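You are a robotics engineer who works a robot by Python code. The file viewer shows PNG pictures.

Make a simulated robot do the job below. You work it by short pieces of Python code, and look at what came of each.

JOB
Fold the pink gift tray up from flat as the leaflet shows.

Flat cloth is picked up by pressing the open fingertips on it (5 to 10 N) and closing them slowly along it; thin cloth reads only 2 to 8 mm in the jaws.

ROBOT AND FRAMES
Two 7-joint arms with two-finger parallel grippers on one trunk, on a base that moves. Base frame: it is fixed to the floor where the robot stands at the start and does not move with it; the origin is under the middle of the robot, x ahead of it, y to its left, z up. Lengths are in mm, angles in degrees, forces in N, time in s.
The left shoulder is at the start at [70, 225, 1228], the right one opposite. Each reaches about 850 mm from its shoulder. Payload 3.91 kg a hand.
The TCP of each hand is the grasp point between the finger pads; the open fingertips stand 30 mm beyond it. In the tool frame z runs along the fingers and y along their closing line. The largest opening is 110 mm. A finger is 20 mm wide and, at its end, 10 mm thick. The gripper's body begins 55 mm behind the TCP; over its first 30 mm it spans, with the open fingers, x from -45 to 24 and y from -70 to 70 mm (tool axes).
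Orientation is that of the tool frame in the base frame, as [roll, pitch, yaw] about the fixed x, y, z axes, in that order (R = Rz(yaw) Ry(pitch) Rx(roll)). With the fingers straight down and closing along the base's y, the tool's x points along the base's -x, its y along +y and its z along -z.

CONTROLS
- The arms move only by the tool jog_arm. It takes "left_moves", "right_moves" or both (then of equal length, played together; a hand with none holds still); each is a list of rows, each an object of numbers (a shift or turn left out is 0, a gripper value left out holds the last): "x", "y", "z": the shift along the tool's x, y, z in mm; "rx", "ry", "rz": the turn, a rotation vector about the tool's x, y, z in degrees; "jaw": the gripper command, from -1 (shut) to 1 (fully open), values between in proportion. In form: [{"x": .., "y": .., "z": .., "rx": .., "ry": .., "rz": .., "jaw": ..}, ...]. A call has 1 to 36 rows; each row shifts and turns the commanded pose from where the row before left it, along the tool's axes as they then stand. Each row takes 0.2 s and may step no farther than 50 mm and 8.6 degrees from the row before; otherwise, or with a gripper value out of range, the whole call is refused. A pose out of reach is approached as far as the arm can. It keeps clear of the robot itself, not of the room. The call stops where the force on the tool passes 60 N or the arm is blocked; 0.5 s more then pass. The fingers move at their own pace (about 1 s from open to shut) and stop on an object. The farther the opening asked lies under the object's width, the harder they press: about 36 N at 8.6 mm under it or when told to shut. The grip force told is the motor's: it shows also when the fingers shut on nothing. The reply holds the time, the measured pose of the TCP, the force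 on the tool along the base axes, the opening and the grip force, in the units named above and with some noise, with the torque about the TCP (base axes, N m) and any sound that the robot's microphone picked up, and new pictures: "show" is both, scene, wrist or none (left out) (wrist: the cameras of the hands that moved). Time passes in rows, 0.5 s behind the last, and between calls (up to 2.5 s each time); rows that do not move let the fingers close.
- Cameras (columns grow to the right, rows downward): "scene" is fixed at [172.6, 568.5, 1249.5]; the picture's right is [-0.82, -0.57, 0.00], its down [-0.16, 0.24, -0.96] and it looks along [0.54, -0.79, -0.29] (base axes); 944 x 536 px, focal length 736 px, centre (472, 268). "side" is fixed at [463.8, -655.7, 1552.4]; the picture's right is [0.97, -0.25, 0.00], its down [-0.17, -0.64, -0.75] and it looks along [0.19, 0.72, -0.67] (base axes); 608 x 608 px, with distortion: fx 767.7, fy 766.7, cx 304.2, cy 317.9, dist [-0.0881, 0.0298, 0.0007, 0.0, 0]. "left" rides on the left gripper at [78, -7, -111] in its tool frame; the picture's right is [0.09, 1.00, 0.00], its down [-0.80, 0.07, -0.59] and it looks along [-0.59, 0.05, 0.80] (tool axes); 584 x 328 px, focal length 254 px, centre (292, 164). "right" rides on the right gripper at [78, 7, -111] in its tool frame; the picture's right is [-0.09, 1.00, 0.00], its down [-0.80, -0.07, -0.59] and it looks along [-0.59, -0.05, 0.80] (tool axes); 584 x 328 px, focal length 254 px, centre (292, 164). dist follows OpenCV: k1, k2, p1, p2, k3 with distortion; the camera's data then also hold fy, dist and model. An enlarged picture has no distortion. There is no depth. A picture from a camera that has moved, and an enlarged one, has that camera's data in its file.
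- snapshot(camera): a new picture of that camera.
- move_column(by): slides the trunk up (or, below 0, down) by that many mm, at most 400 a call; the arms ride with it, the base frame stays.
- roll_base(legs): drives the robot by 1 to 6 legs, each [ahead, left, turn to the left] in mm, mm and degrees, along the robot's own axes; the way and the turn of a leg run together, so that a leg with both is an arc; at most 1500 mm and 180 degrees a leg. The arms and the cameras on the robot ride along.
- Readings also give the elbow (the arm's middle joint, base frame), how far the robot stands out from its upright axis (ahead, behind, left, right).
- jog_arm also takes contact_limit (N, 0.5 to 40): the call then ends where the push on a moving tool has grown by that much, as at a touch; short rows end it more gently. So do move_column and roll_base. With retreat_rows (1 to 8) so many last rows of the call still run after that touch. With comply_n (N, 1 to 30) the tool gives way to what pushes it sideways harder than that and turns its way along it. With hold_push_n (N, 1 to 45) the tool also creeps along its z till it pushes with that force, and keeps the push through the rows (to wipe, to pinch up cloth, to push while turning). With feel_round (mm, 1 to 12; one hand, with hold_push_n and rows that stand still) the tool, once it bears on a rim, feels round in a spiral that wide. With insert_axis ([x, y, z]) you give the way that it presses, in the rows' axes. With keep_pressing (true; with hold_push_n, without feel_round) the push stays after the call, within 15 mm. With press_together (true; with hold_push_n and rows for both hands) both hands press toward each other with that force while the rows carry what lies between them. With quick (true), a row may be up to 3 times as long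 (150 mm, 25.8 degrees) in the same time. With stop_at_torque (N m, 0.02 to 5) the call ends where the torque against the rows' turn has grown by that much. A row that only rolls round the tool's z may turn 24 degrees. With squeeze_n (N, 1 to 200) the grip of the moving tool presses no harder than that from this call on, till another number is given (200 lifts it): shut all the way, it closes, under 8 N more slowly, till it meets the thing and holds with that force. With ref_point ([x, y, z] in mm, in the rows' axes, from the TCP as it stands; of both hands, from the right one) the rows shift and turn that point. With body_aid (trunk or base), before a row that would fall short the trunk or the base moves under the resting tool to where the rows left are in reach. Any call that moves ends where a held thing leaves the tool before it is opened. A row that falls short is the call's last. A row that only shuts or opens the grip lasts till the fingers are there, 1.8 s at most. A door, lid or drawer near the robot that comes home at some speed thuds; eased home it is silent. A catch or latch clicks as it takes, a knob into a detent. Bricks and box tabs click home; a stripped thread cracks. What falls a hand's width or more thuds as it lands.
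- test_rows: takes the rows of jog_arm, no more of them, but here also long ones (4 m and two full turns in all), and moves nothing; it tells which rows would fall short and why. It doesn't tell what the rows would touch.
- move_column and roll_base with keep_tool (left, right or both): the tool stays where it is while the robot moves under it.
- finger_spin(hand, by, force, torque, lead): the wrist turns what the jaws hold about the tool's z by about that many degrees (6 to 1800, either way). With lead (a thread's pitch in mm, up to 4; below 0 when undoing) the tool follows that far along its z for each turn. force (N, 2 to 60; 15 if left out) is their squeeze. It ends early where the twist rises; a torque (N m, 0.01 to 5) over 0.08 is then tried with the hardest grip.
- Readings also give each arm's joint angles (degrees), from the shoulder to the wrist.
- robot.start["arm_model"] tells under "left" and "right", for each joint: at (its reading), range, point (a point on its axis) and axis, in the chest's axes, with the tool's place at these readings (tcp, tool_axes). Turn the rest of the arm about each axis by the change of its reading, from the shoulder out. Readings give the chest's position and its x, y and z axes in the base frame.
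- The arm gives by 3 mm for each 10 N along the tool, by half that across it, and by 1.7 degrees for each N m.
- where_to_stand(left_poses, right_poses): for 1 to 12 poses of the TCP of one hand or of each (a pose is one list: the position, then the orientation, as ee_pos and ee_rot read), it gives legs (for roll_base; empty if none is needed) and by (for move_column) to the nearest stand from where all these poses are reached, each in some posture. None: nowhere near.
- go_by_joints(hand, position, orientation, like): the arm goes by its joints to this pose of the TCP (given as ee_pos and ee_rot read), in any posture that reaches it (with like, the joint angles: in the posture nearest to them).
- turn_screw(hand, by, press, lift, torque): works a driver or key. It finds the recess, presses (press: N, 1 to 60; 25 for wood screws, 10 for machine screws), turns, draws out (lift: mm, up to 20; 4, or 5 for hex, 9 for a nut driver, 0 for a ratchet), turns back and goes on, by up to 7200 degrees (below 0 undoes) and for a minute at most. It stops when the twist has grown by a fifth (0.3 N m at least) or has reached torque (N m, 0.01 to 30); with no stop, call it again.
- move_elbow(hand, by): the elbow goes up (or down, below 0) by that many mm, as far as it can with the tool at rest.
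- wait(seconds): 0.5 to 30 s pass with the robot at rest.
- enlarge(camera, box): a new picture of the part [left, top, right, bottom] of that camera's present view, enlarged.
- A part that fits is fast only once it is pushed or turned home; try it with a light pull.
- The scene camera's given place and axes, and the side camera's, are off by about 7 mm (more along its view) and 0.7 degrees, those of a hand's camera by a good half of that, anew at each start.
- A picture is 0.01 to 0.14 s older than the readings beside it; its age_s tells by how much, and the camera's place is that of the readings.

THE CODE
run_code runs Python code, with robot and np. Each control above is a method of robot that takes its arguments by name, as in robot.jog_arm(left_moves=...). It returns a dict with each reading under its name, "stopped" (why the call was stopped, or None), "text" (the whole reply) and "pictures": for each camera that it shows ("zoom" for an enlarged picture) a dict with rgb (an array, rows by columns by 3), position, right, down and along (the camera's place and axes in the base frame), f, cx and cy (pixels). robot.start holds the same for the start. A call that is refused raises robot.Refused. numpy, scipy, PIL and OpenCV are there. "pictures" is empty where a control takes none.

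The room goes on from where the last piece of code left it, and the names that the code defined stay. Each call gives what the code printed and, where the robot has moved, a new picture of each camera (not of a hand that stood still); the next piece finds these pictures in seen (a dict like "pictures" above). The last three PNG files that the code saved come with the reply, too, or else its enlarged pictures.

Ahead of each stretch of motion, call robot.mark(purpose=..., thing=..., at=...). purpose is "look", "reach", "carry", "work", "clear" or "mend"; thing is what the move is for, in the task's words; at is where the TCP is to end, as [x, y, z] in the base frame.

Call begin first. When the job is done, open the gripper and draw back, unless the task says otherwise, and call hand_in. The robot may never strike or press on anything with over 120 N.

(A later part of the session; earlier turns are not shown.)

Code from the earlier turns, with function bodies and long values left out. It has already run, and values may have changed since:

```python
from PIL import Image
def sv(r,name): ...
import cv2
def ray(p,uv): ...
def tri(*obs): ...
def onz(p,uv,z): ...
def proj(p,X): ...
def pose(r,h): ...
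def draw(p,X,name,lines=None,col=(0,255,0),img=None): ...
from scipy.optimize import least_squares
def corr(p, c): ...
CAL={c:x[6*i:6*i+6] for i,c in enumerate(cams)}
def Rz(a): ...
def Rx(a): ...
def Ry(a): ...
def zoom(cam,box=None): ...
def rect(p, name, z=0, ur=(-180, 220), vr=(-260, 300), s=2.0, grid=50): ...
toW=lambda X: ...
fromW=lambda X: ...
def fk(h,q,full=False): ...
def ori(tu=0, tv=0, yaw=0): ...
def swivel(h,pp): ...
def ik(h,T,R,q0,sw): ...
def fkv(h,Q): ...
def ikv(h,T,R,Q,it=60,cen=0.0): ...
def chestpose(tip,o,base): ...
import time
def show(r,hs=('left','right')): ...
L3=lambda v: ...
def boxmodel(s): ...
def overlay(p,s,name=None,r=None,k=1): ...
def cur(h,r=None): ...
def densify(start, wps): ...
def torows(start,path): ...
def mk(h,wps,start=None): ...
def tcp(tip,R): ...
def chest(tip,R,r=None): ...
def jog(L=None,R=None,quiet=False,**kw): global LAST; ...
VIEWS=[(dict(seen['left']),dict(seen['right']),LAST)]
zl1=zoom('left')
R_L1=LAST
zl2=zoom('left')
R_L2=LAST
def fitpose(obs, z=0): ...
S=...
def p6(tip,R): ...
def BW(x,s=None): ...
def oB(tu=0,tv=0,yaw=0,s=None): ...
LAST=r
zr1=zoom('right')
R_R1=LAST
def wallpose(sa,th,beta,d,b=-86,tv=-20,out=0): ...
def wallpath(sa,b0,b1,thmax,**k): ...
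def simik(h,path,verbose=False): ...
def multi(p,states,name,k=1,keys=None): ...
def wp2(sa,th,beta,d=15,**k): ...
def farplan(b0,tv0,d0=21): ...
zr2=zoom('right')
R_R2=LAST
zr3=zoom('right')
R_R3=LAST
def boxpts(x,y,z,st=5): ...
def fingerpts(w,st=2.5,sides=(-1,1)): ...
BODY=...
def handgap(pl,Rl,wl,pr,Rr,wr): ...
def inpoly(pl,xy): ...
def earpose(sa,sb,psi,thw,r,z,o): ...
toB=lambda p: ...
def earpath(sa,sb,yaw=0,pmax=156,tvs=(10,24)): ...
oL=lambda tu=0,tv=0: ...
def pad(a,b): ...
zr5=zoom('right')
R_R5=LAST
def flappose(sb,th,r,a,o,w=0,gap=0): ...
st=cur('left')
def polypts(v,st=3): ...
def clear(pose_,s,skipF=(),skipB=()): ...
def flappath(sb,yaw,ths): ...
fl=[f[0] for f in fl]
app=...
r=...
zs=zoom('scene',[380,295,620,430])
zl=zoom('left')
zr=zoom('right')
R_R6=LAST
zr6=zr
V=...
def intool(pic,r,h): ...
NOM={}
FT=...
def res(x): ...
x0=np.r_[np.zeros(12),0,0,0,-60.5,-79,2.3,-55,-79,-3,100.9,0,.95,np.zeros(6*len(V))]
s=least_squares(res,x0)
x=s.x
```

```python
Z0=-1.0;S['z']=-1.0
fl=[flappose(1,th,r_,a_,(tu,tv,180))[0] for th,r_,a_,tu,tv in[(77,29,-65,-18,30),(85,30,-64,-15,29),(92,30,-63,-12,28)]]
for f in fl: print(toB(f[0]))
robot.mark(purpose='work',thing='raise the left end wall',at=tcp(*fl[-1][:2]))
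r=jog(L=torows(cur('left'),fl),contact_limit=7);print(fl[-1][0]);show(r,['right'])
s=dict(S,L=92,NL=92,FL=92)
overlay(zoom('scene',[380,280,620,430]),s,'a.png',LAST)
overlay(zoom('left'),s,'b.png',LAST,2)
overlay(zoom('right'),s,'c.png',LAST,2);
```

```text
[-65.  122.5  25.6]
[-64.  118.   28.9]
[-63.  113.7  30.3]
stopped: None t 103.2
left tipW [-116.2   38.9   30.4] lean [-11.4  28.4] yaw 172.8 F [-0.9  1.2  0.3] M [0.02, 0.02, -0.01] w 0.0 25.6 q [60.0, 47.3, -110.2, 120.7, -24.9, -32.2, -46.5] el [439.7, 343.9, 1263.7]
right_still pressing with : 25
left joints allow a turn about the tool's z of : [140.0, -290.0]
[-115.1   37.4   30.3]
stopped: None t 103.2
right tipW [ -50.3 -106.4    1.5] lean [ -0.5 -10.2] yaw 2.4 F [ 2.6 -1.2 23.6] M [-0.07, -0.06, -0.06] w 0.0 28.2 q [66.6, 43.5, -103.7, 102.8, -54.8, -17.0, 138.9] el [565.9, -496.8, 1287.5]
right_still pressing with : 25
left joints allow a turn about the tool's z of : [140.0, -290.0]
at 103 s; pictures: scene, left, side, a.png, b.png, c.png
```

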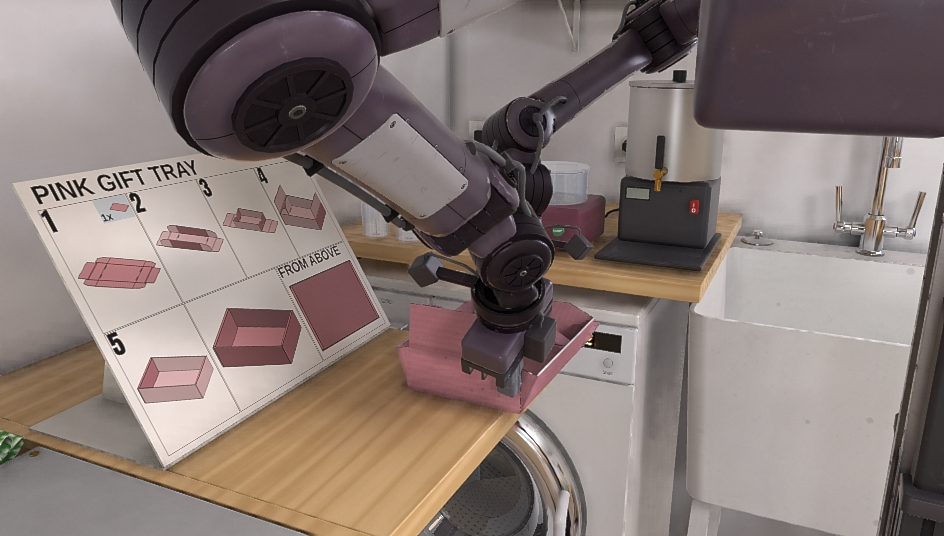

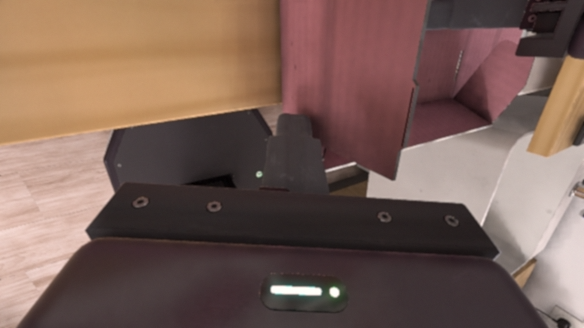

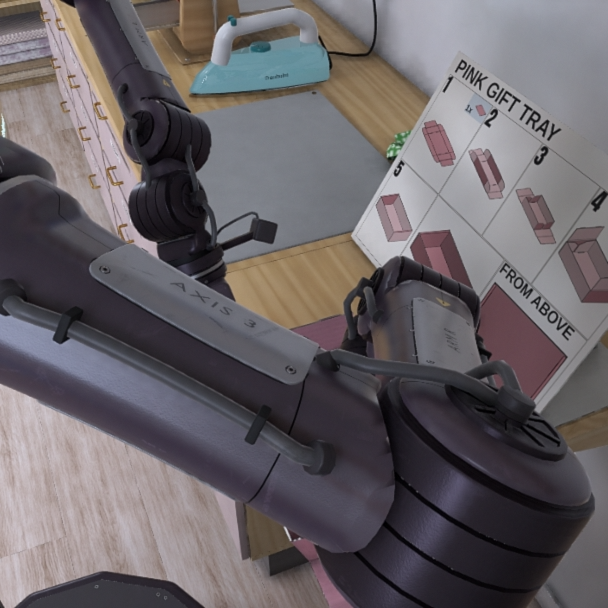

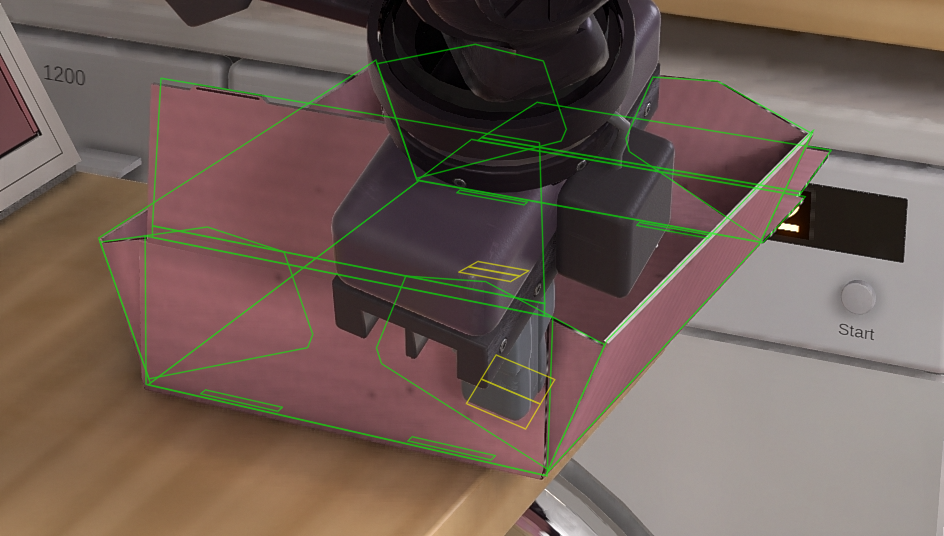

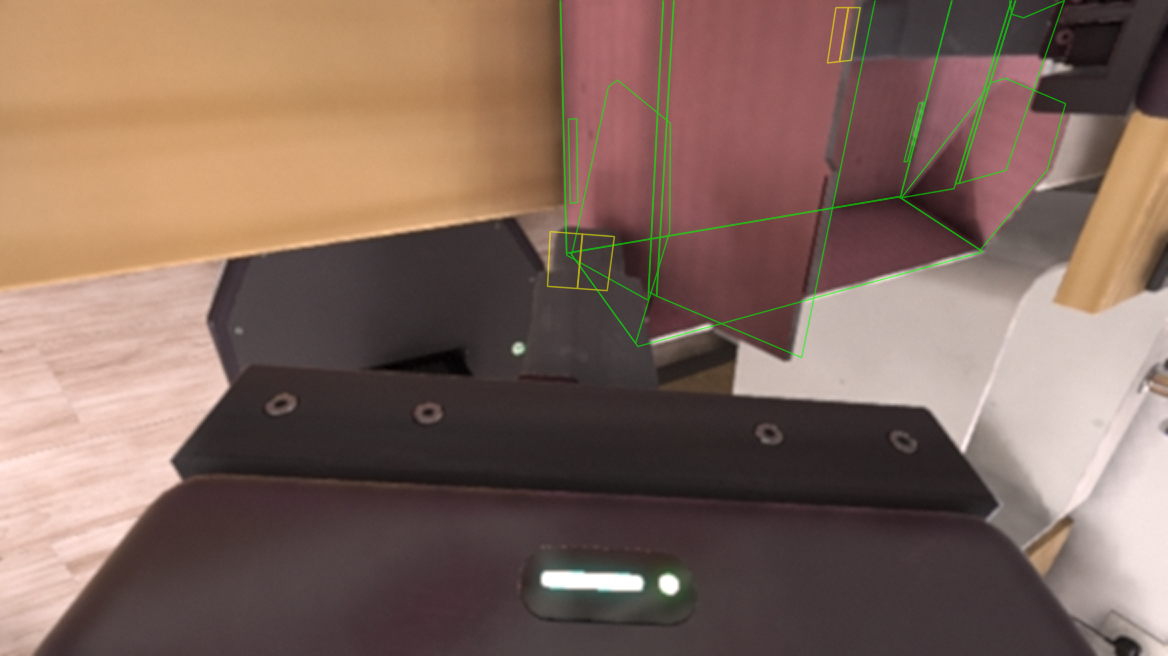

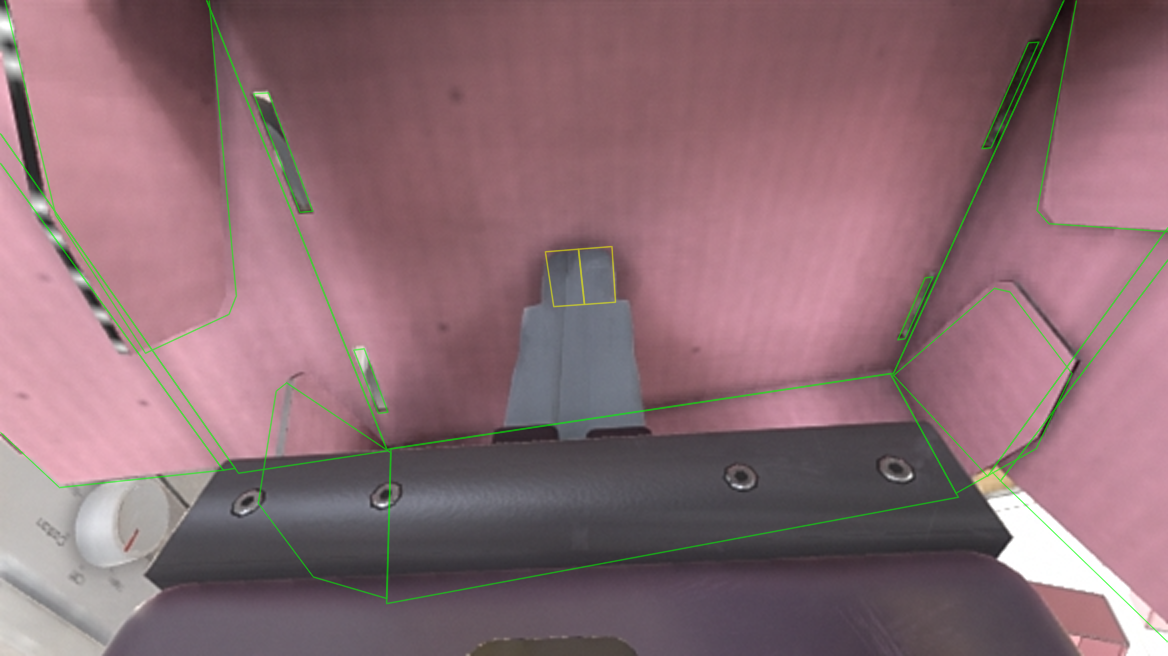

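```python
import math
from scipy.optimize import minimize
LL=np.array([52.5,3.8,51.]);KK=np.array([1.26,1.2,1.2])*57.3  # Nmm/rad
def fpolys(s,z,be,w):
    # s,z: pad-side tip corner of the inner finger; be: lean outward; returns convex polygons
    b=math.radians(be);up=np.array([-math.sin(b),math.cos(b)]);y=np.array([math.cos(b),math.sin(b)]);o=np.array([s,z])
    R=[(0,10,0,30),(0,15,30,88),(-w-10,-w,0,30),(-w-15,-w,30,88),(-w/2-70,-w/2+70,88,115)]
    return o,y,up,R
SAMP=[(0,l) for l in np.linspace(5,52.5,40)]+[(1,3.8)]+[(2,l) for l in np.linspace(1,53,53)]
SI=np.array([a for a,_ in SAMP]);SLn=np.array([b for _,b in SAMP])
def chain(q):
    t=np.cumsum(q);d=np.c_[-np.cos(t),np.sin(t)];o=np.vstack([[0,0],np.cumsum(d*LL[:,None],0)]);return o,o[SI]+d[SI]*SLn[:,None]
def sdf(X,F):
    o,y,up,R=F;Y=(X-o)@y;U=(X-o)@up;D=[]
    for a,b,c,d in R:
        dx=np.maximum(a-Y,Y-b);dy=np.maximum(c-U,U-d);D.append(np.hypot(np.maximum(dx,0),np.maximum(dy,0))+np.minimum(np.maximum(dx,dy),0))
    return np.array(D)
def roll2d(keys_,q0,qp0,name,n=12):
    q=np.radians(q0);qp=np.radians(qp0);ims=[]
    for k in range(len(keys_)):
        for f in (np.linspace(0,1,n+1)[1:] if k else [1]):
            F=fpolys(*(np.array(keys_[max(k-1,0)])*(1-f)+np.array(keys_[k])*f))
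            def E(x):
                p=np.maximum(qp,.58*(x-.3665));x0=qp/.58+.3665
                e=np.where(x<x0,.5*(x-qp)**2,.5*(x0-qp)**2+(x0-qp)*(x-x0)+.21*(x-x0)**2)@KK
                D=sdf(chain(x)[1],F).min(1)
                return e+10*(np.maximum(0,1.1-D)**2).sum()+300*np.maximum(0,x[0]-1.6)**2+30*((x-q)**2).sum()
            q=minimize(E,q,method='Nelder-Mead',options=dict(initial_simplex=np.vstack([q,q+.01*np.eye(3)]),xatol=1e-3,fatol=1e-3)).x
            qp=np.maximum(qp,.58*(q-.3665))
        print(keys_[k],np.degrees(q),'phi %.0f'%(np.degrees(q.sum())-90))
        im=np.full((300,300,3),255,np.uint8);tp=lambda X:np.round(np.c_[170+X[:,0]*1.6,280-X[:,1]*1.6]).astype(np.int32)
        o,y,up,R=F
        for a,b,c,d in R: cv2.fillPoly(im,[tp(np.array([o+y*i+up*j for i,j in[(a,c),(b,c),(b,d),(a,d)]]))],(130,130,130))
        cv2.polylines(im,[tp(np.vstack([[80,0],chain(q)[0]]))],False,(220,0,90),2);cv2.rectangle(im,(0,0),(299,299),(0,0,0));ims.append(im)
    while len(ims)%4: ims.append(ims[0]*0)
    Image.fromarray(np.vstack([np.hstack(ims[i:i+4]) for i in range(0,len(ims),4)])).save(name)
K2=[(-19,26,32,0),(-28,70,28,20),(-10,80,24,50),(10,76,20,58),(24,62,18,58),(29,48,16,58),(29,40,14,52),(29,34,11,40),(27,27,8,32),(20,22,5,24),(12,20,2,14),(5,20,0,6)]
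t0=time.time();roll2d(K2,[72,0,0],[30,0,0],'a.png');print(time.time()-t0)
```

```text
(-19, 26, 32, 0) [73.2  0.  -0. ] phi -17
(-28, 70, 28, 20) [70.1 11.4  9.3] phi 1
(-10, 80, 24, 50) [74.2 21.8 19.4] phi 25
(10, 76, 20, 58) [85.1 28.1 21.8] phi 45
(24, 62, 18, 58) [90.  41.5 33.8] phi 75
(29, 48, 16, 58) [61.9 64.  56.7] phi 93
(29, 40, 14, 52) [62.8 67.  62. ] phi 102
(29, 34, 11, 40) [74.6 67.6 64.5] phi 117
(27, 27, 8, 32) [81.5 72.  68.2] phi 132
(20, 22, 5, 24) [83.8 77.2 75.3] phi 146
(12, 20, 2, 14) [87.7 84.3 82.1] phi 164
(5, 20, 0, 6) [90.  90.  89.7] phi 180
0.9123599529266357
at 103 s; pictures: a.png
```

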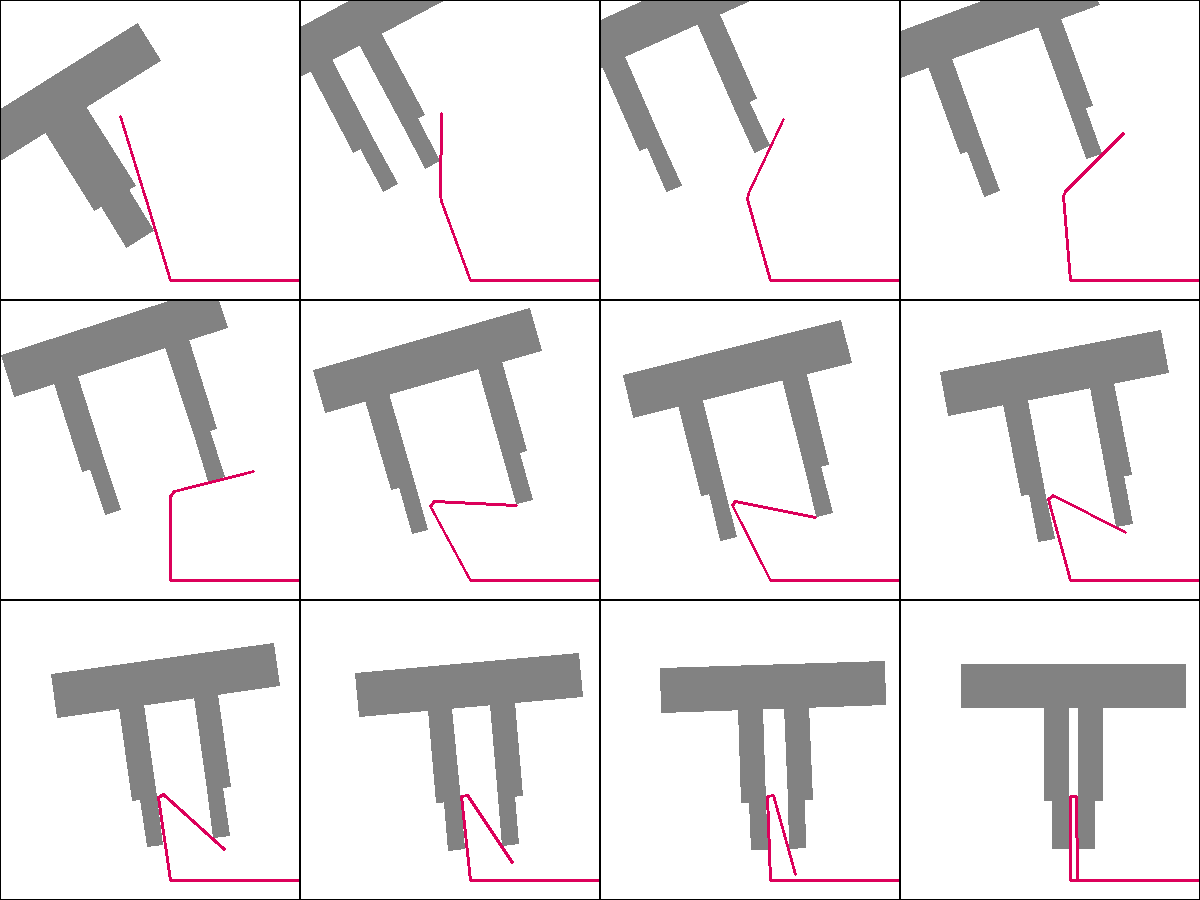

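```python
K2=[(-19,26,32,0),(-24,70,28,32),(-8,80,26,32),(10,75,24,32),(23,63,22,32),(28,51,20,32),(29,40,15,32),(27,29,9,29),(20,22,4,22),(12,20,1,14),(5,20,0,6)]
roll2d(K2,[72,0,0],[30,0,0],'a.png')
S.update(L=40)
sl=cur('left');sr=cur('right')
rel=densify(sl,[(BW([-66,126,26]),oL(-13,30),0,12),(BW([-76,140,24]),oL(-12,29),0,10),(BW([-92,148,30]),oL(-9,24),0,18),(BW([-102,140,54]),oL(-6,18),0,28),(BW([-94,112,76]),oL(-3,12),0,36)])
for a in rel: print(toB(a[0]),clear(a,S))
pL=rel+densify(rel[-1][:2],[(BW([-55,72,80]),oL(-1,5),76,30),(BW([-10,48,68]),oL(0,0),76,27),(BW([0,45,35]),oL(0,0),76,18),(BW([0,45,5]),oL(0,0),76,15)])
def shovel(th): return flappose(-1,th,np.interp(th,[0,60],[38,28]),-71,(np.interp(th,[30,66],[-34,-28]),-np.interp(th,[0,45],[22,35])))
thsR=[-7,4,16,28,40,52,62,70]
flR=[shovel(t) for t in thsR]
for th,(ps,i) in zip(thsR,flR): print(toB(ps[0]),i,clear(ps,dict(S,R=max(th,0)),('R','Rs','Ri')),'vmin',(BODY@ps[1].T+ps[0])[np.argmin((BODY@ps[1].T+ps[0])[:,1])])
flR=[f[0] for f in flR]
print(len(rel),len(pL),simik('left',pL),simik('right',flR))
```

```text
(-19, 26, 32, 0) [73.2  0.  -0. ] phi -17
(-24, 70, 28, 32) [73.  11.8  9.6] phi 4
(-8, 80, 26, 32) [76.  20.9 18.8] phi 26
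(10, 75, 24, 32) [84.5 28.7 22.7] phi 46
(23, 63, 22, 32) [83.8 44.6 37.1] phi 75
(28, 51, 20, 32) [88.5 56.1 45.3] phi 100
(29, 40, 15, 32) [88.5 63.4 57.6] phi 120
(27, 29, 9, 29) [88.4 70.6 67.6] phi 137
(20, 22, 4, 22) [87.2 78.8 74.4] phi 150
(12, 20, 1, 14) [88.3 84.1 82.7] phi 165
(5, 20, 0, 6) [90.  89.7 89.9] phi 180
[-66. 126.  26.] ([('L', 1), ('Li', 23)], 25)
[-71. 133.  25.] ([('Li', 1), ('Li', 26)], 25)
[-76. 140.  24.] ([('Li', 0), ('Li', 30)], 25)
[-84. 144.  27.] ([('L', 2), ('Li', 36)], 31)
[-92. 148.  30.] ([('L', 10), ('Li', 42)], 38)
[-102.  140.   54.] ([('Li', 26), ('Li', 65)], 64)
[-98. 126.  65.] ([('NL', 24), ('Li', 72)], 72)
[-94. 112.  76.] ([('NL', 28), ('Li', 82)], 81)
[ -71.  -139.4  -27.3] (52, -61, 54) ([('floor', 30), ('N', 31)], 71) vmin [-232.3 -338.9  197.4]
[ -71.  -143.2  -18.7] (36, -61, 44) ([('floor', 31), ('N', 40)], 74) vmin [-231.3 -346.9  204.1]
[ -71.  -144.3  -10.6] (39, -61, 32) ([('floor', 31), ('Ri', 36)], 76) vmin [-227.5 -360.6  206.3]
[ -71.  -143.3   -2. ] (40, -60, 24) ([('NR', 29), ('Ri', 29)], 76) vmin [-223.3 -372.1  208.2]
[ -71.  -140.2    6.3] (43, -60, 21) ([('NR', 26), ('Ri', 26)], 74) vmin [-211.9 -383.1  210.4]
[ -71.  -134.3   14. ] (46, -60, 20) ([('NR', 20), ('Ri', 25)], 71) vmin [-201.9 -384.4  215.9]
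[ -71.  -129.5   18.4] (32, -60, 21) ([('NR', 15), ('Ri', 26)], 69) vmin [-195.3 -381.3  221.1]
[ -71. -126.   22.] (34, -60, 24) ([('NR', 11), ('Ri', 29)], 67) vmin [-192.7 -378.4  225. ]
8 16 max err 0.0 min margin 12 max err 0.0 min margin 24
at 103 s; pictures: a.png
```

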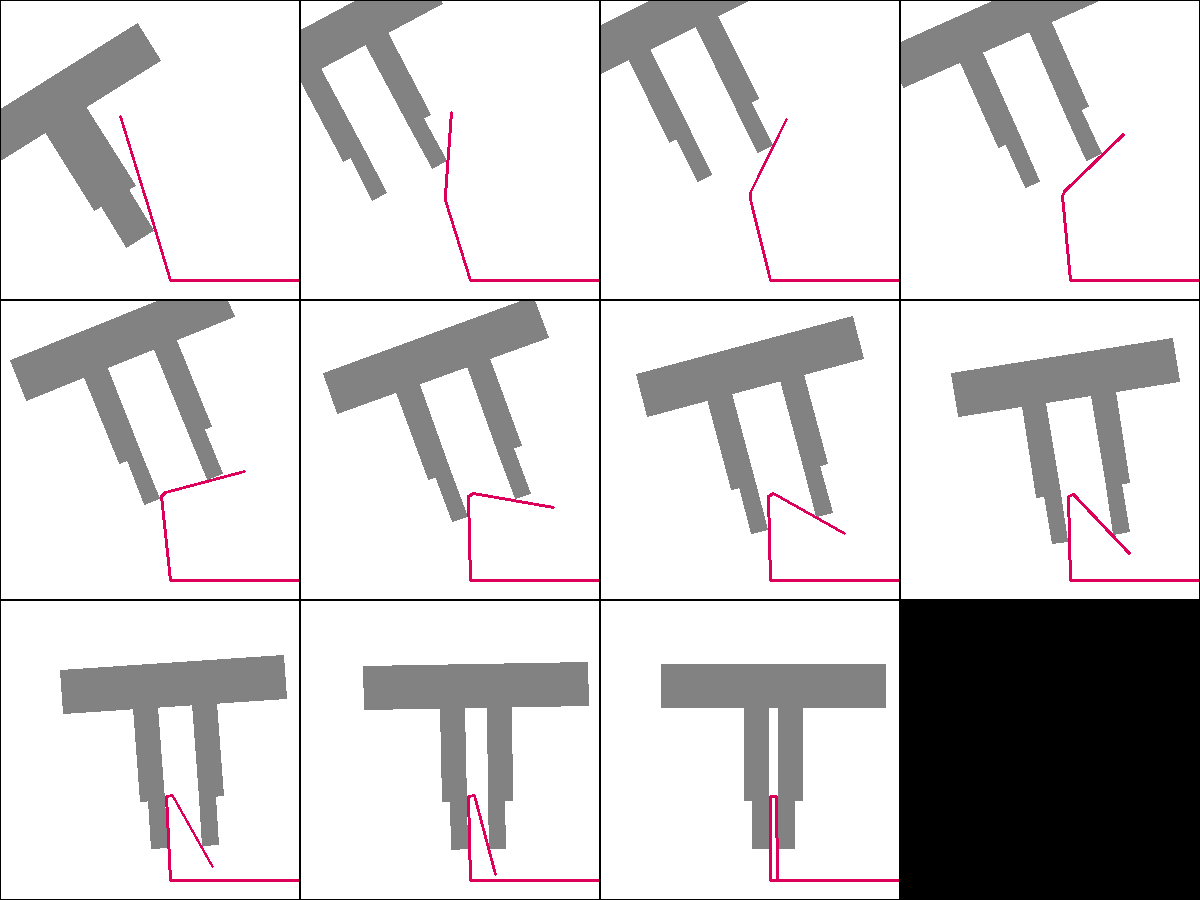

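```python
robot.mark(purpose='clear',thing='left end wall of the tray',at=tcp(*rel[-1][:2]))
r=jog(L=torows(sl,rel));print(rel[-1][0])
overlay(zoom('scene',[340,280,640,470]),S,'a.png',LAST)
sl=cur('left');sr=cur('right')
pL=densify(sl,[(BW([-62,84,80]),oL(-1,6),42,16),(BW([-12,66,68]),oL(0,0),42,18),(BW([0,64,35]),oL(0,0),42,12),(BW([0,64,5]),oL(0,0),42,10)])
sr2=(sr[0]+7*sr[1][:,2],sr[1])
pR=densify(sr2,[(sr[0]+[0,-2,12],sr[1],0,12),(BW([0,-48,48]),oB(0,-11),0,22),(BW([-12,-84,76]),oB(-3,-13),0,25),(BW([-34,-128,74]),oB(-10,-17),0,26),(BW([-68,-148,44]),oB(-20,-21),0,26),(BW([-86,-148,18]),oB(-26,-22),0,18),(BW([-93,-146,-3]),oB(-31,-22),0,13),(BW([-87,-142,-21]),oB(-34,-22),0,12),(BW([-79,-140,-26]),oB(-34,-22),0,12)])
pL,pR=pad(pL,pR)
print([round(handgap(a[0],a[1],42,b[0],b[1],0)) for a,b in zip(pL,pR)])
print([clear(a,S)[0] for a in pR]);print([clear(a,S)[0] for a in pL[:12]])
print(simik('left',pL),simik('right',pR+flR))
```

```text
stopped: None t 105.3
left tipW [-146.2   35.6   77.9] lean [-2.3 11.9] yaw 178.2 F [-0.9  0.9  0.1] M [-0.01, 0.01, -0.02] w 0.0 25.5 q [69.2, 30.2, -101.9, 123.3, -67.4, -30.1, -3.5] el [515.4, 278.9, 1279.1]
right_still pressing with : 25
left joints allow a turn about the tool's z of : [190.0, -180.0]
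[-146.1   36.3   76. ]
[57, 39, 26, 17, 26, 39, 57, 82, 98, 121, 129, 137, 141, 145, 143, 142, 135]
[[('floor', 4), ('FR', 22)], [('floor', 14), ('FR', 32)], [('floor', 30), ('FR', 50)], [('floor', 47), ('NR', 69)], [('NR', 40), ('NR', 83)], [('NR', 28), ('NR', 99)], [('NR', 16), ('NR', 100)], [('NR', 19), ('NR', 105)], [('NR', 18), ('NR', 98)], [('NR', 30), ('N', 93)], [('R', 28), ('N', 84)], [('R', 20), ('N', 77)], [('R', 12), ('N', 69)], [('R', 11), ('N', 63)], [('R', 11), ('N', 54)], [('R', 13), ('N', 46)], [('R', 10), ('N', 37)]]
[[('NL', 28), ('Li', 86)], [('NL', 22), ('Li', 90)], [('NL', 19), ('Li', 95)], [('NL', 16), ('Li', 96)], [('NL', 15), ('Li', 97)], [('NL', 18), ('Li', 99)], [('NL', 22), ('NL', 99)], [('NL', 19), ('NL', 89)], [('NL', 20), ('NL', 78)], [('NL', 20), ('NL', 68)], [('FL', 18), ('FL', 58)], [('floor', 16), ('NL', 48)]]
max err 0.0 min margin 15 max err 0.0 min margin 17
at 105 s; pictures: scene, left, side, a.png
```

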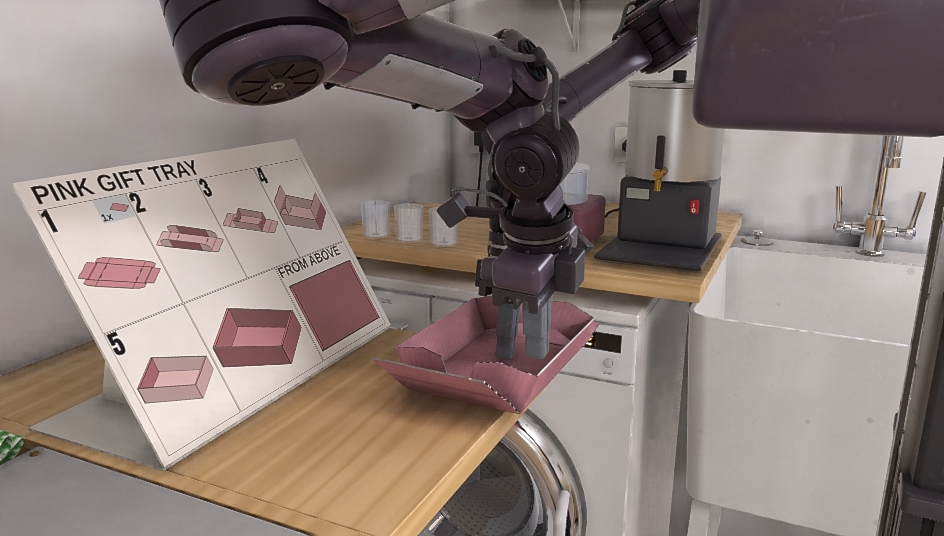

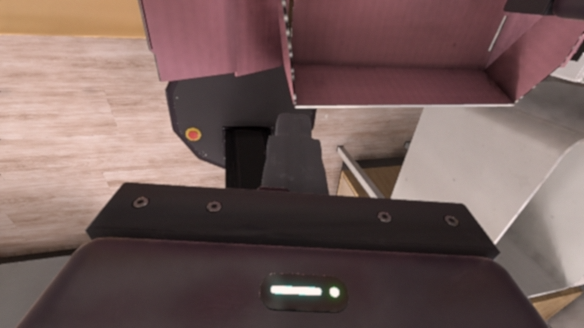

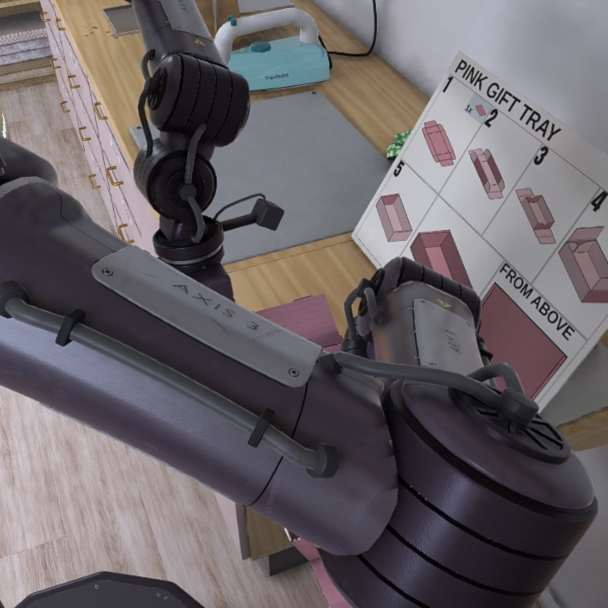

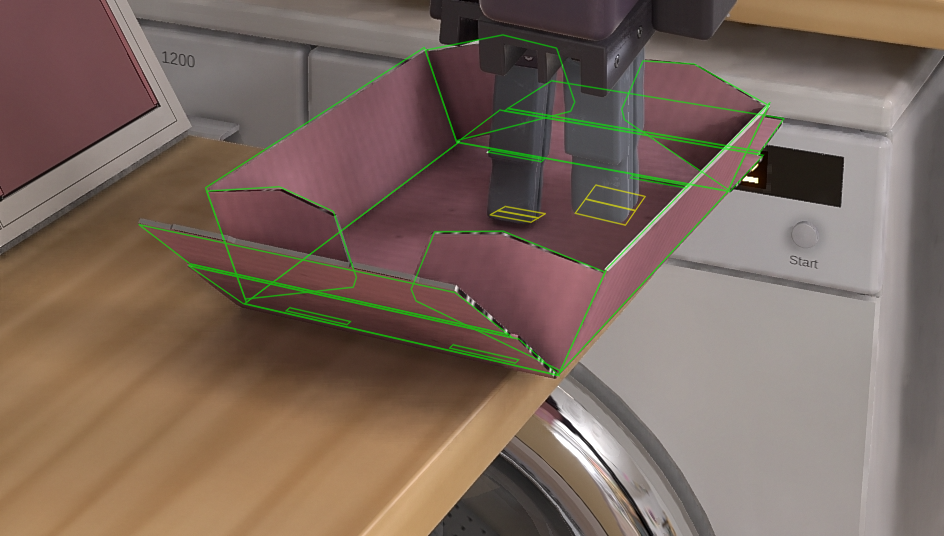

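```python
robot.mark(purpose='reach',thing='right end wall, while the left hand takes over holding the floor',at=tcp(*pR[-1][:2]))
pL2=[(sl[0],sl[1],None)]*3+pL[:12]
rowsR=torows(sr2,pR[:12]);rowsL=torows(sl,pL2)
r=jog(L=rowsL,R=rowsR);print(pL2[-1][0],pR[11][0])
robot.mark(purpose='work',thing='hold the tray floor down',at=tcp(BW([0,64,0]),oL()))
p,R=cur('left');print(toB(p))
r=jog(L=torows((p,R),[(np.r_[BW([0,64,0])[:2],p[2]],oL(),None)])+[{'x':0}]*7,hold_push_n=32,keep_pressing=True)
overlay(zoom('scene',[340,280,700,470]),S,'a.png',LAST)
overlay(zoom('left'),S,'b.png',LAST,2)
overlay(zoom('right'),S,'c.png',LAST,2);
```

```text
stopped: None t 109.4
left tipW [-52.9 -14.2  16.1] lean [0. 0.] yaw 178.4 F [-0.1 -0.2  0.1] M [-0.03, -0.01, 0.01] w 41.8 0.0 q [77.0, 4.7, -113.2, 87.2, -65.1, -11.9, -7.2] el [573.7, 158.5, 1303.9]
right tipW [-146.7 -227.1   15.9] lean [-25.7 -21. ] yaw 7.6 F [ 0.9 -0.2  0.1] M [0.01, -0.02, -0.02] w 0.0 28.5 q [48.4, 87.6, -116.5, 125.6, 3.7, -18.0, 87.9] el [388.3, -626.7, 1353.1]
left joints allow a turn about the tool's z of : [190.0, -190.0]
right joints allow a turn about the tool's z of : [80.0, -260.0]
[-53.2 -13.7  15. ] [-143.9 -223.8   18. ]
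[ 0.3 63.5 16.1]
stopped: None t 111.2
left tipW [-53.1 -13.3   0.2] lean [-0.  -0.1] yaw 178.9 F [-3.1  4.  31.8] M [0.11, 0.1, 0.04] w 41.8 0.1 q [75.3, 3.9, -114.1, 84.3, -63.6, -12.2, -8.5] el [568.5, 151.1, 1295.3]
left_mean force : [-1.5, 1.95, 20.29]
left_still pressing with : 32
right_mean force : [-0.08, 0.0, 0.07]
left joints allow a turn about the tool's z of : [180.0, -200.0]
at 111 s; pictures: scene, right, left, side, a.png, b.png, c.png
```

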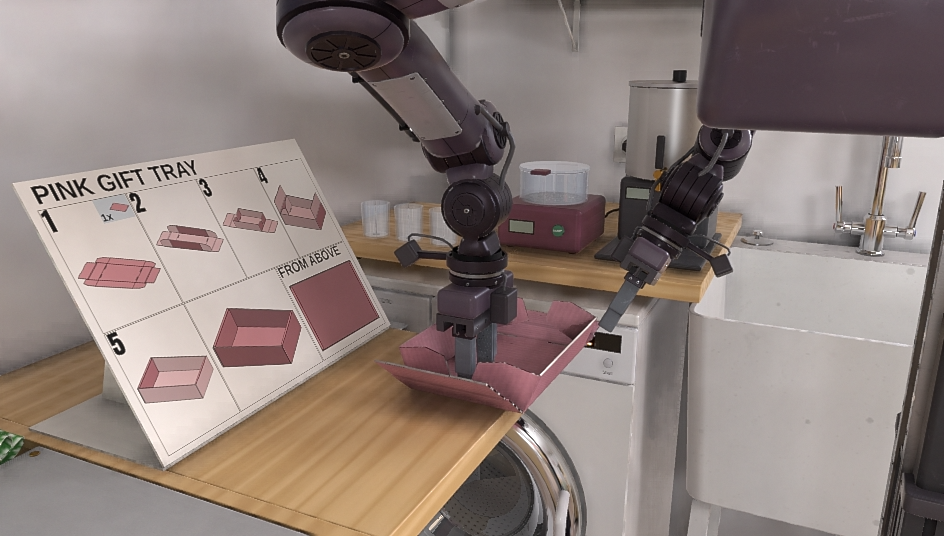

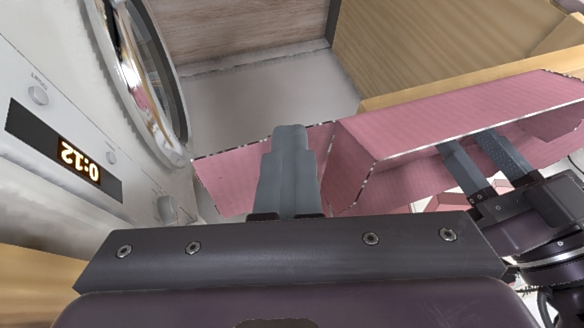

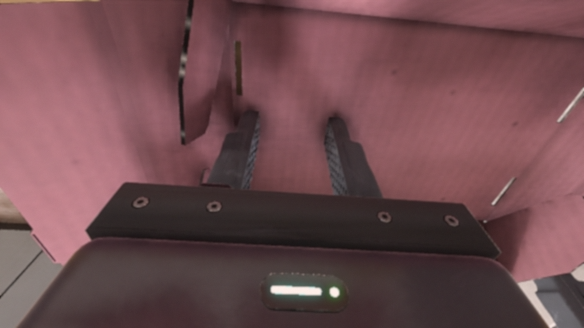

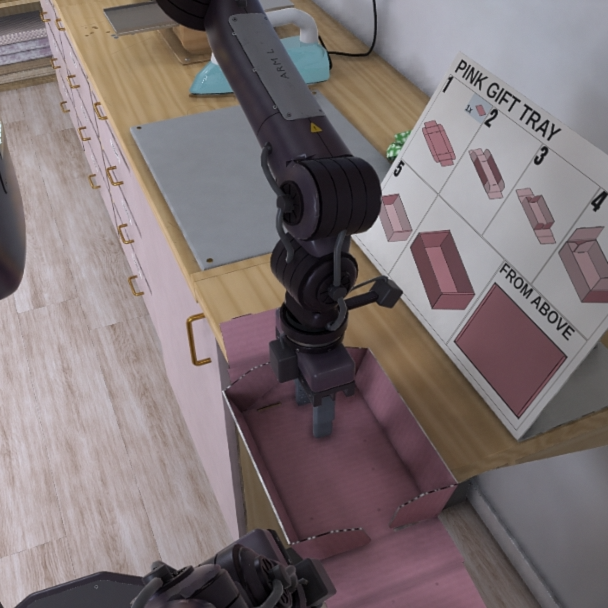

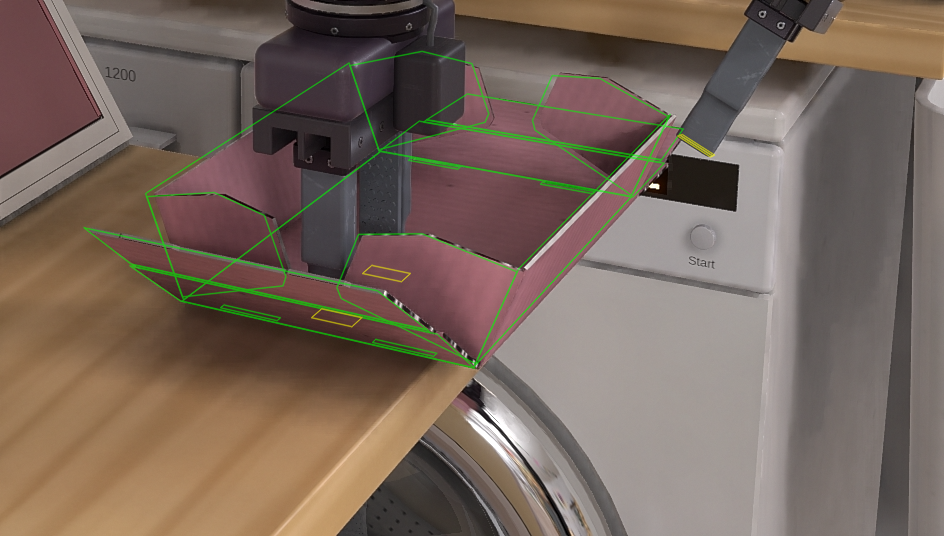

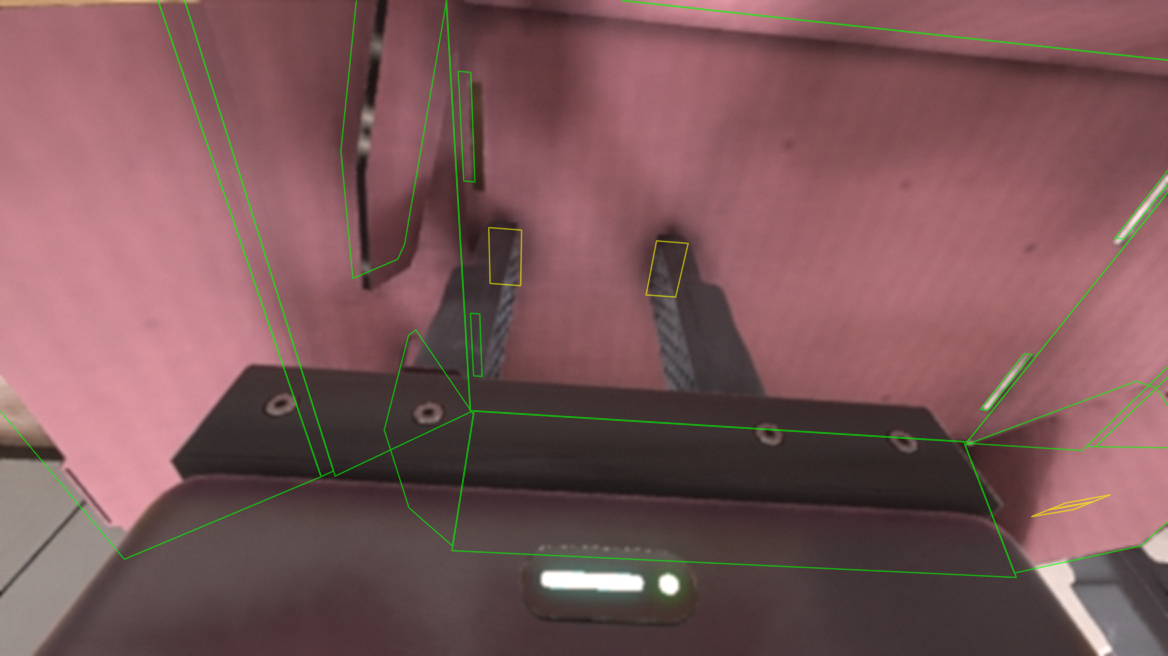

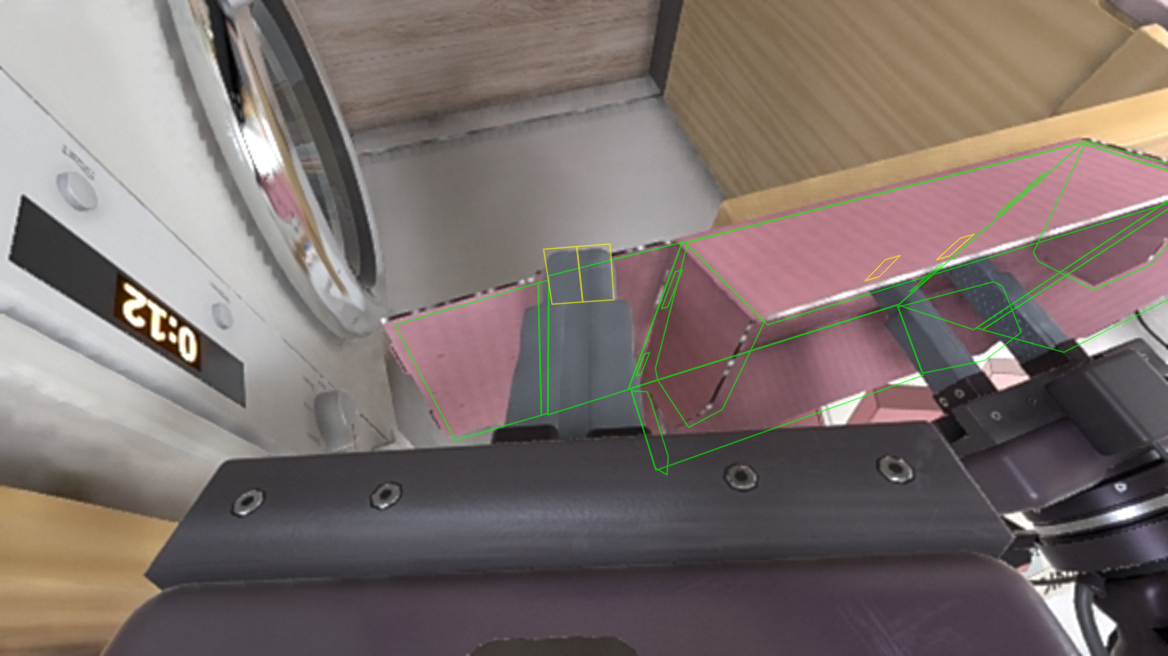

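```python
S.update(u=-55.6,v=-79.2,yaw=-0.7)
overlay(zoom('side',[200,300,508,608]),S,'a.png',LAST)
flR=[shovel(t)[0] for t in thsR]
st=cur('right')
app=densify(st,[(BW([-93,-146,-3]),oB(-31,-22),0,13),(BW([-87,-142,-21]),oB(-34,-22),0,12),(BW([-77,-140,-27]),oB(-34,-22),0,12)])
robot.mark(purpose='reach',thing='right end wall of the tray',at=tcp(*app[-1][:2]))
r=jog(R=torows(st,app));print(app[-1][0])
overlay(zoom('right'),S,'b.png',LAST,2)
robot.mark(purpose='work',thing='raise the right end wall',at=tcp(*flR[-1][:2]))
r=jog(R=torows(cur('right'),flR),contact_limit=7);print(flR[-1][0]);show(r,['left'])
overlay(zoom('right'),dict(S,R=70),'c.png',LAST,2);
```

```text
stopped: None t 112.6
right tipW [-132.3 -218.   -24.6] lean [-34.  -21.4] yaw 10.0 F [-0.1 -0.3  0.8] M [0.01, -0.02, -0.01] w 0.0 27.3 q [44.7, 75.5, -124.0, 115.9, 24.8, -18.9, 80.8] el [424.7, -606.5, 1303.5]
left_still pressing with : 32
right joints allow a turn about the tool's z of : [90.0, -250.0]
[-134.3 -218.2  -27. ]
stopped: None t 115.5
right tipW [-129.6 -205.    21.5] lean [-28.5 -34.5] yaw 15.1 F [ 0.6 -0.4 -2. ] M [-0.08, 0.06, 0.0] w 0.0 28.0 q [52.1, 85.4, -118.7, 119.9, 4.6, -2.0, 88.5] el [397.0, -624.7, 1345.7]
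left_still pressing with : 32
right joints allow a turn about the tool's z of : [80.0, -260.0]
[-128.1 -204.3   22. ]
stopped: None t 115.5
left tipW [-51.7 -14.3  -0.3] lean [-0.1  0. ] yaw 179.5 F [-2.4  2.1 30.8] M [0.09, 0.09, 0.27] w 41.8 0.0 q [75.3, 4.0, -113.9, 84.5, -63.8, -12.3, -8.0] el [568.6, 150.9, 1292.7]
left_still pressing with : 32
right joints allow a turn about the tool's z of : [80.0, -260.0]
at 116 s; pictures: scene, right, side, a.png, b.png, c.png
```

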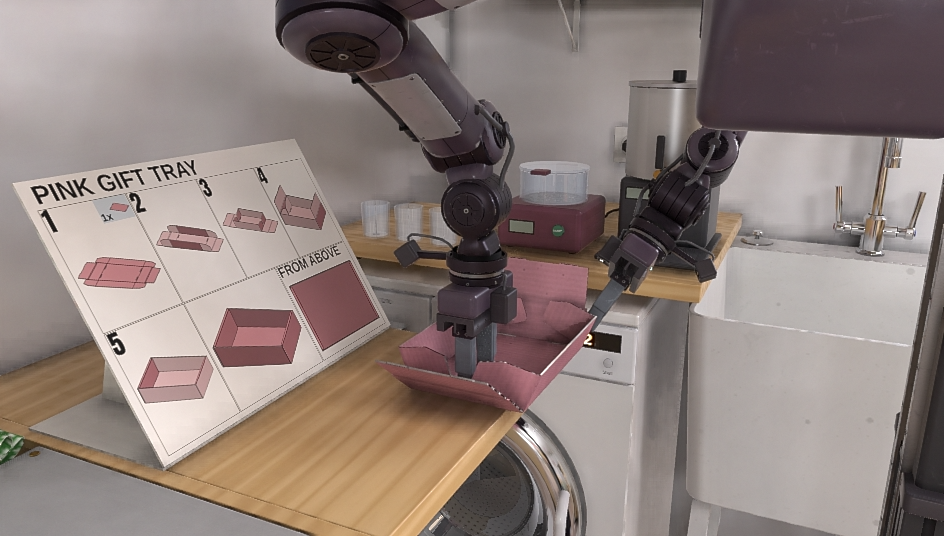

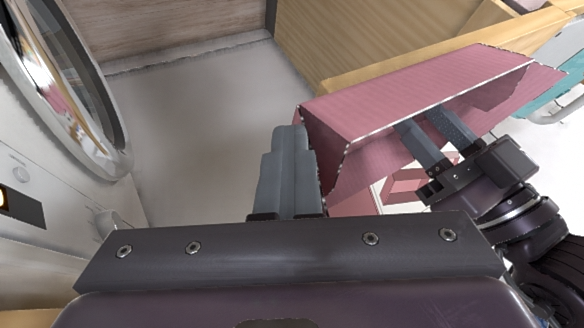

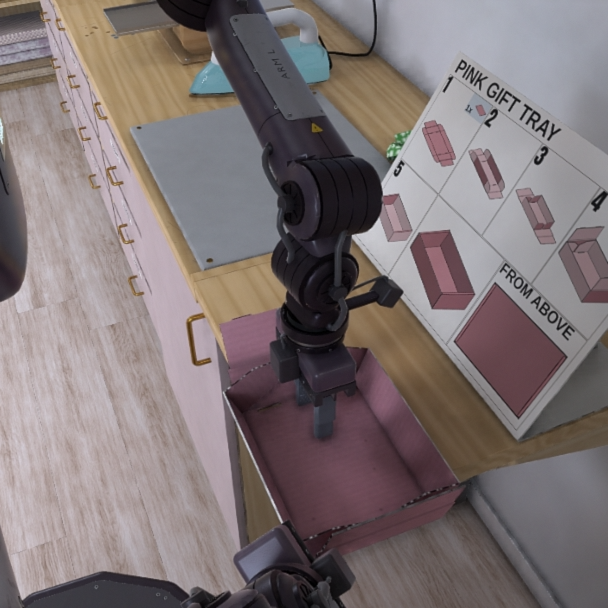

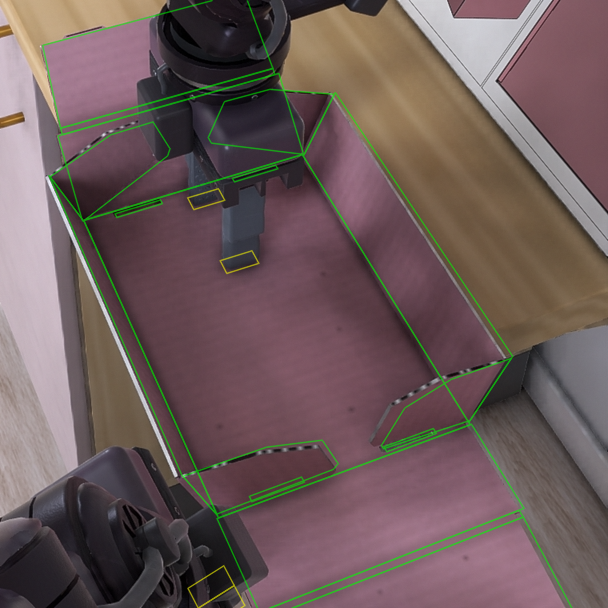

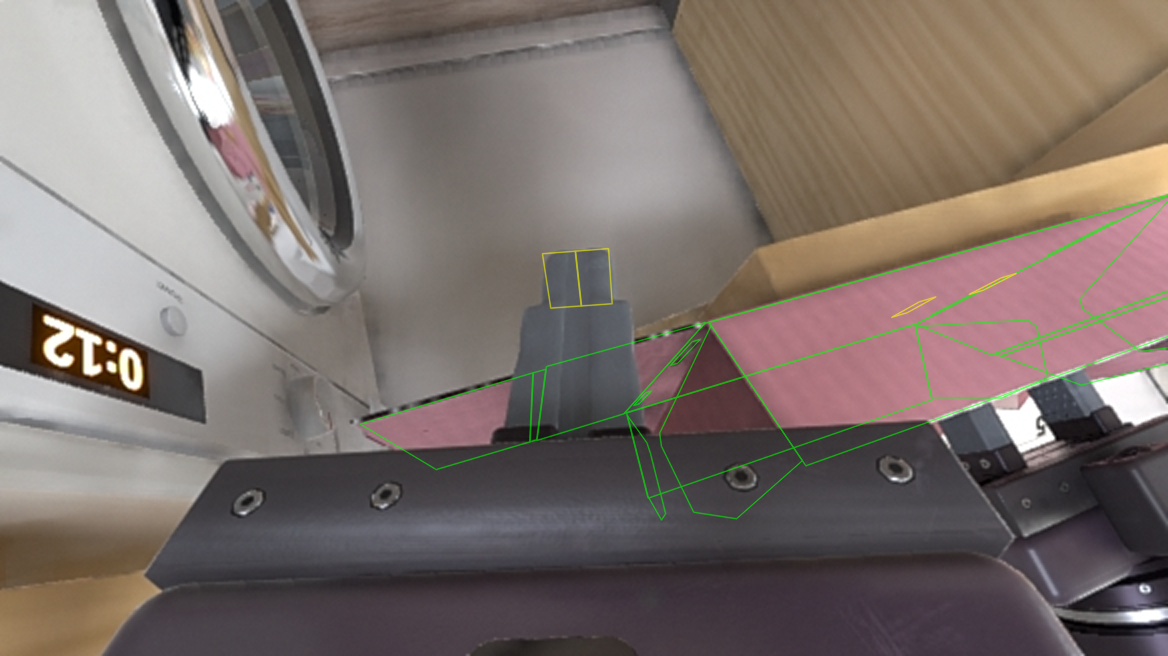

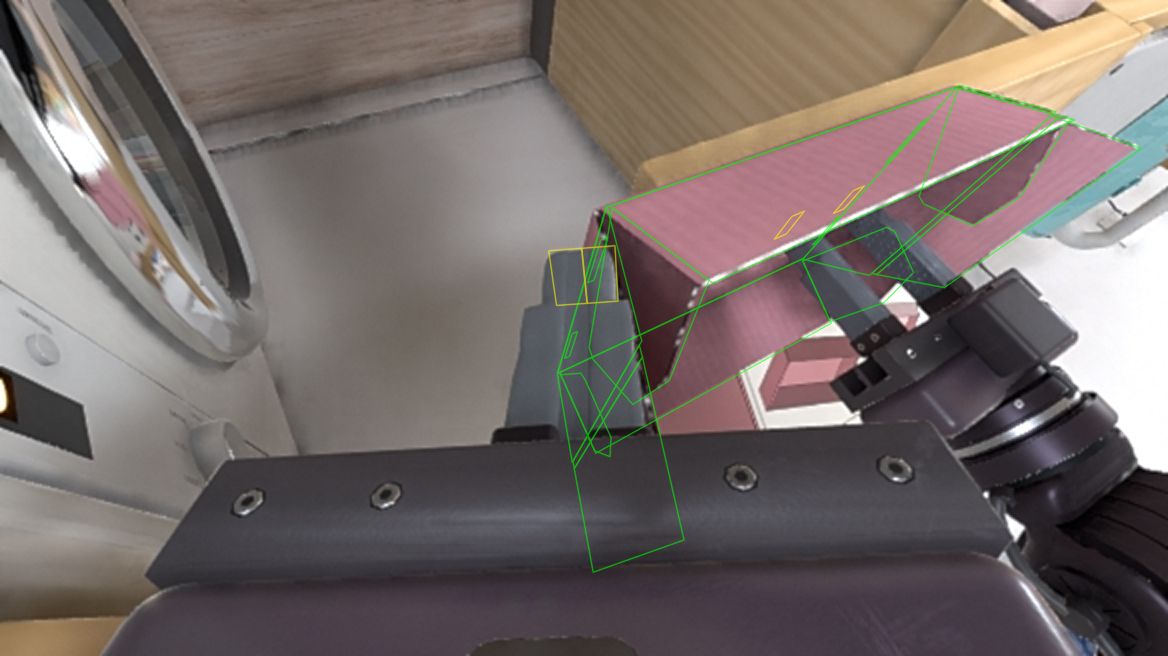

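```python
S.update(u=-54.6,v=-79.4,yaw=-0.1)
fl=[flappose(-1,th,r_,a_,(tu,tv))[0] for th,r_,a_,tu,tv in[(75,29,-68,-24,-34),(79,30,-58,-19,-33),(82,32,-44,-14,-31),(84,34,-29,-9,-29),(86,36,-14,-4,-28),(87,38,0,0,-27)]]
print(simik('right',fl),[toB(f[0]) for f in fl])
robot.mark(purpose='work',thing='raise the right end wall',at=tcp(*fl[-1][:2]))
r=jog(R=torows(cur('right'),fl));print(fl[-1][0]);show(r,['left'])
s=dict(S,R=87,NR=89,FR=89)
overlay(zoom('scene',[400,230,660,420]),s,'a.png',LAST)
overlay(zoom('left'),s,'b.png',LAST,2)
overlay(zoom('right'),s,'c.png',LAST,2);
```

```text
max err 0.0 min margin 25 [array([ -68. , -123.6,   24.9]), array([ -58. , -121.4,   27.3]), array([ -44. , -119.9,   30.1]), array([ -29. , -118.9,   32.7]), array([ -14. , -117.7,   35.2]), array([   0. , -117.1,   37.4])]
stopped: None t 117.3
right tipW [ -54.5 -195.7   37.4] lean [  0.1 -27.3] yaw 0.2 F [-0.1 -1.8  0.9] M [-0.0, -0.03, 0.0] w 0.0 28.1 q [70.3, 67.4, -106.7, 105.6, -43.3, 7.1, 121.4] el [489.3, -586.0, 1328.7]
left_still pressing with : 32
right joints allow a turn about the tool's z of : [50.0, -300.0]
[ -54.8 -196.5   37.4]
stopped: None t 117.3
left tipW [-51.5 -14.5  -0.4] lean [-0.2  0.1] yaw 179.3 F [-0.8  4.5 33.3] M [0.08, 0.06, 0.25] w 41.8 0.1 q [75.2, 3.7, -114.0, 84.2, -63.7, -12.5, -8.1] el [571.4, 151.7, 1294.5]
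left_still pressing with : 32
right joints allow a turn about the tool's z of : [50.0, -300.0]
at 117 s; pictures: scene, right, side, a.png, b.png, c.png
```

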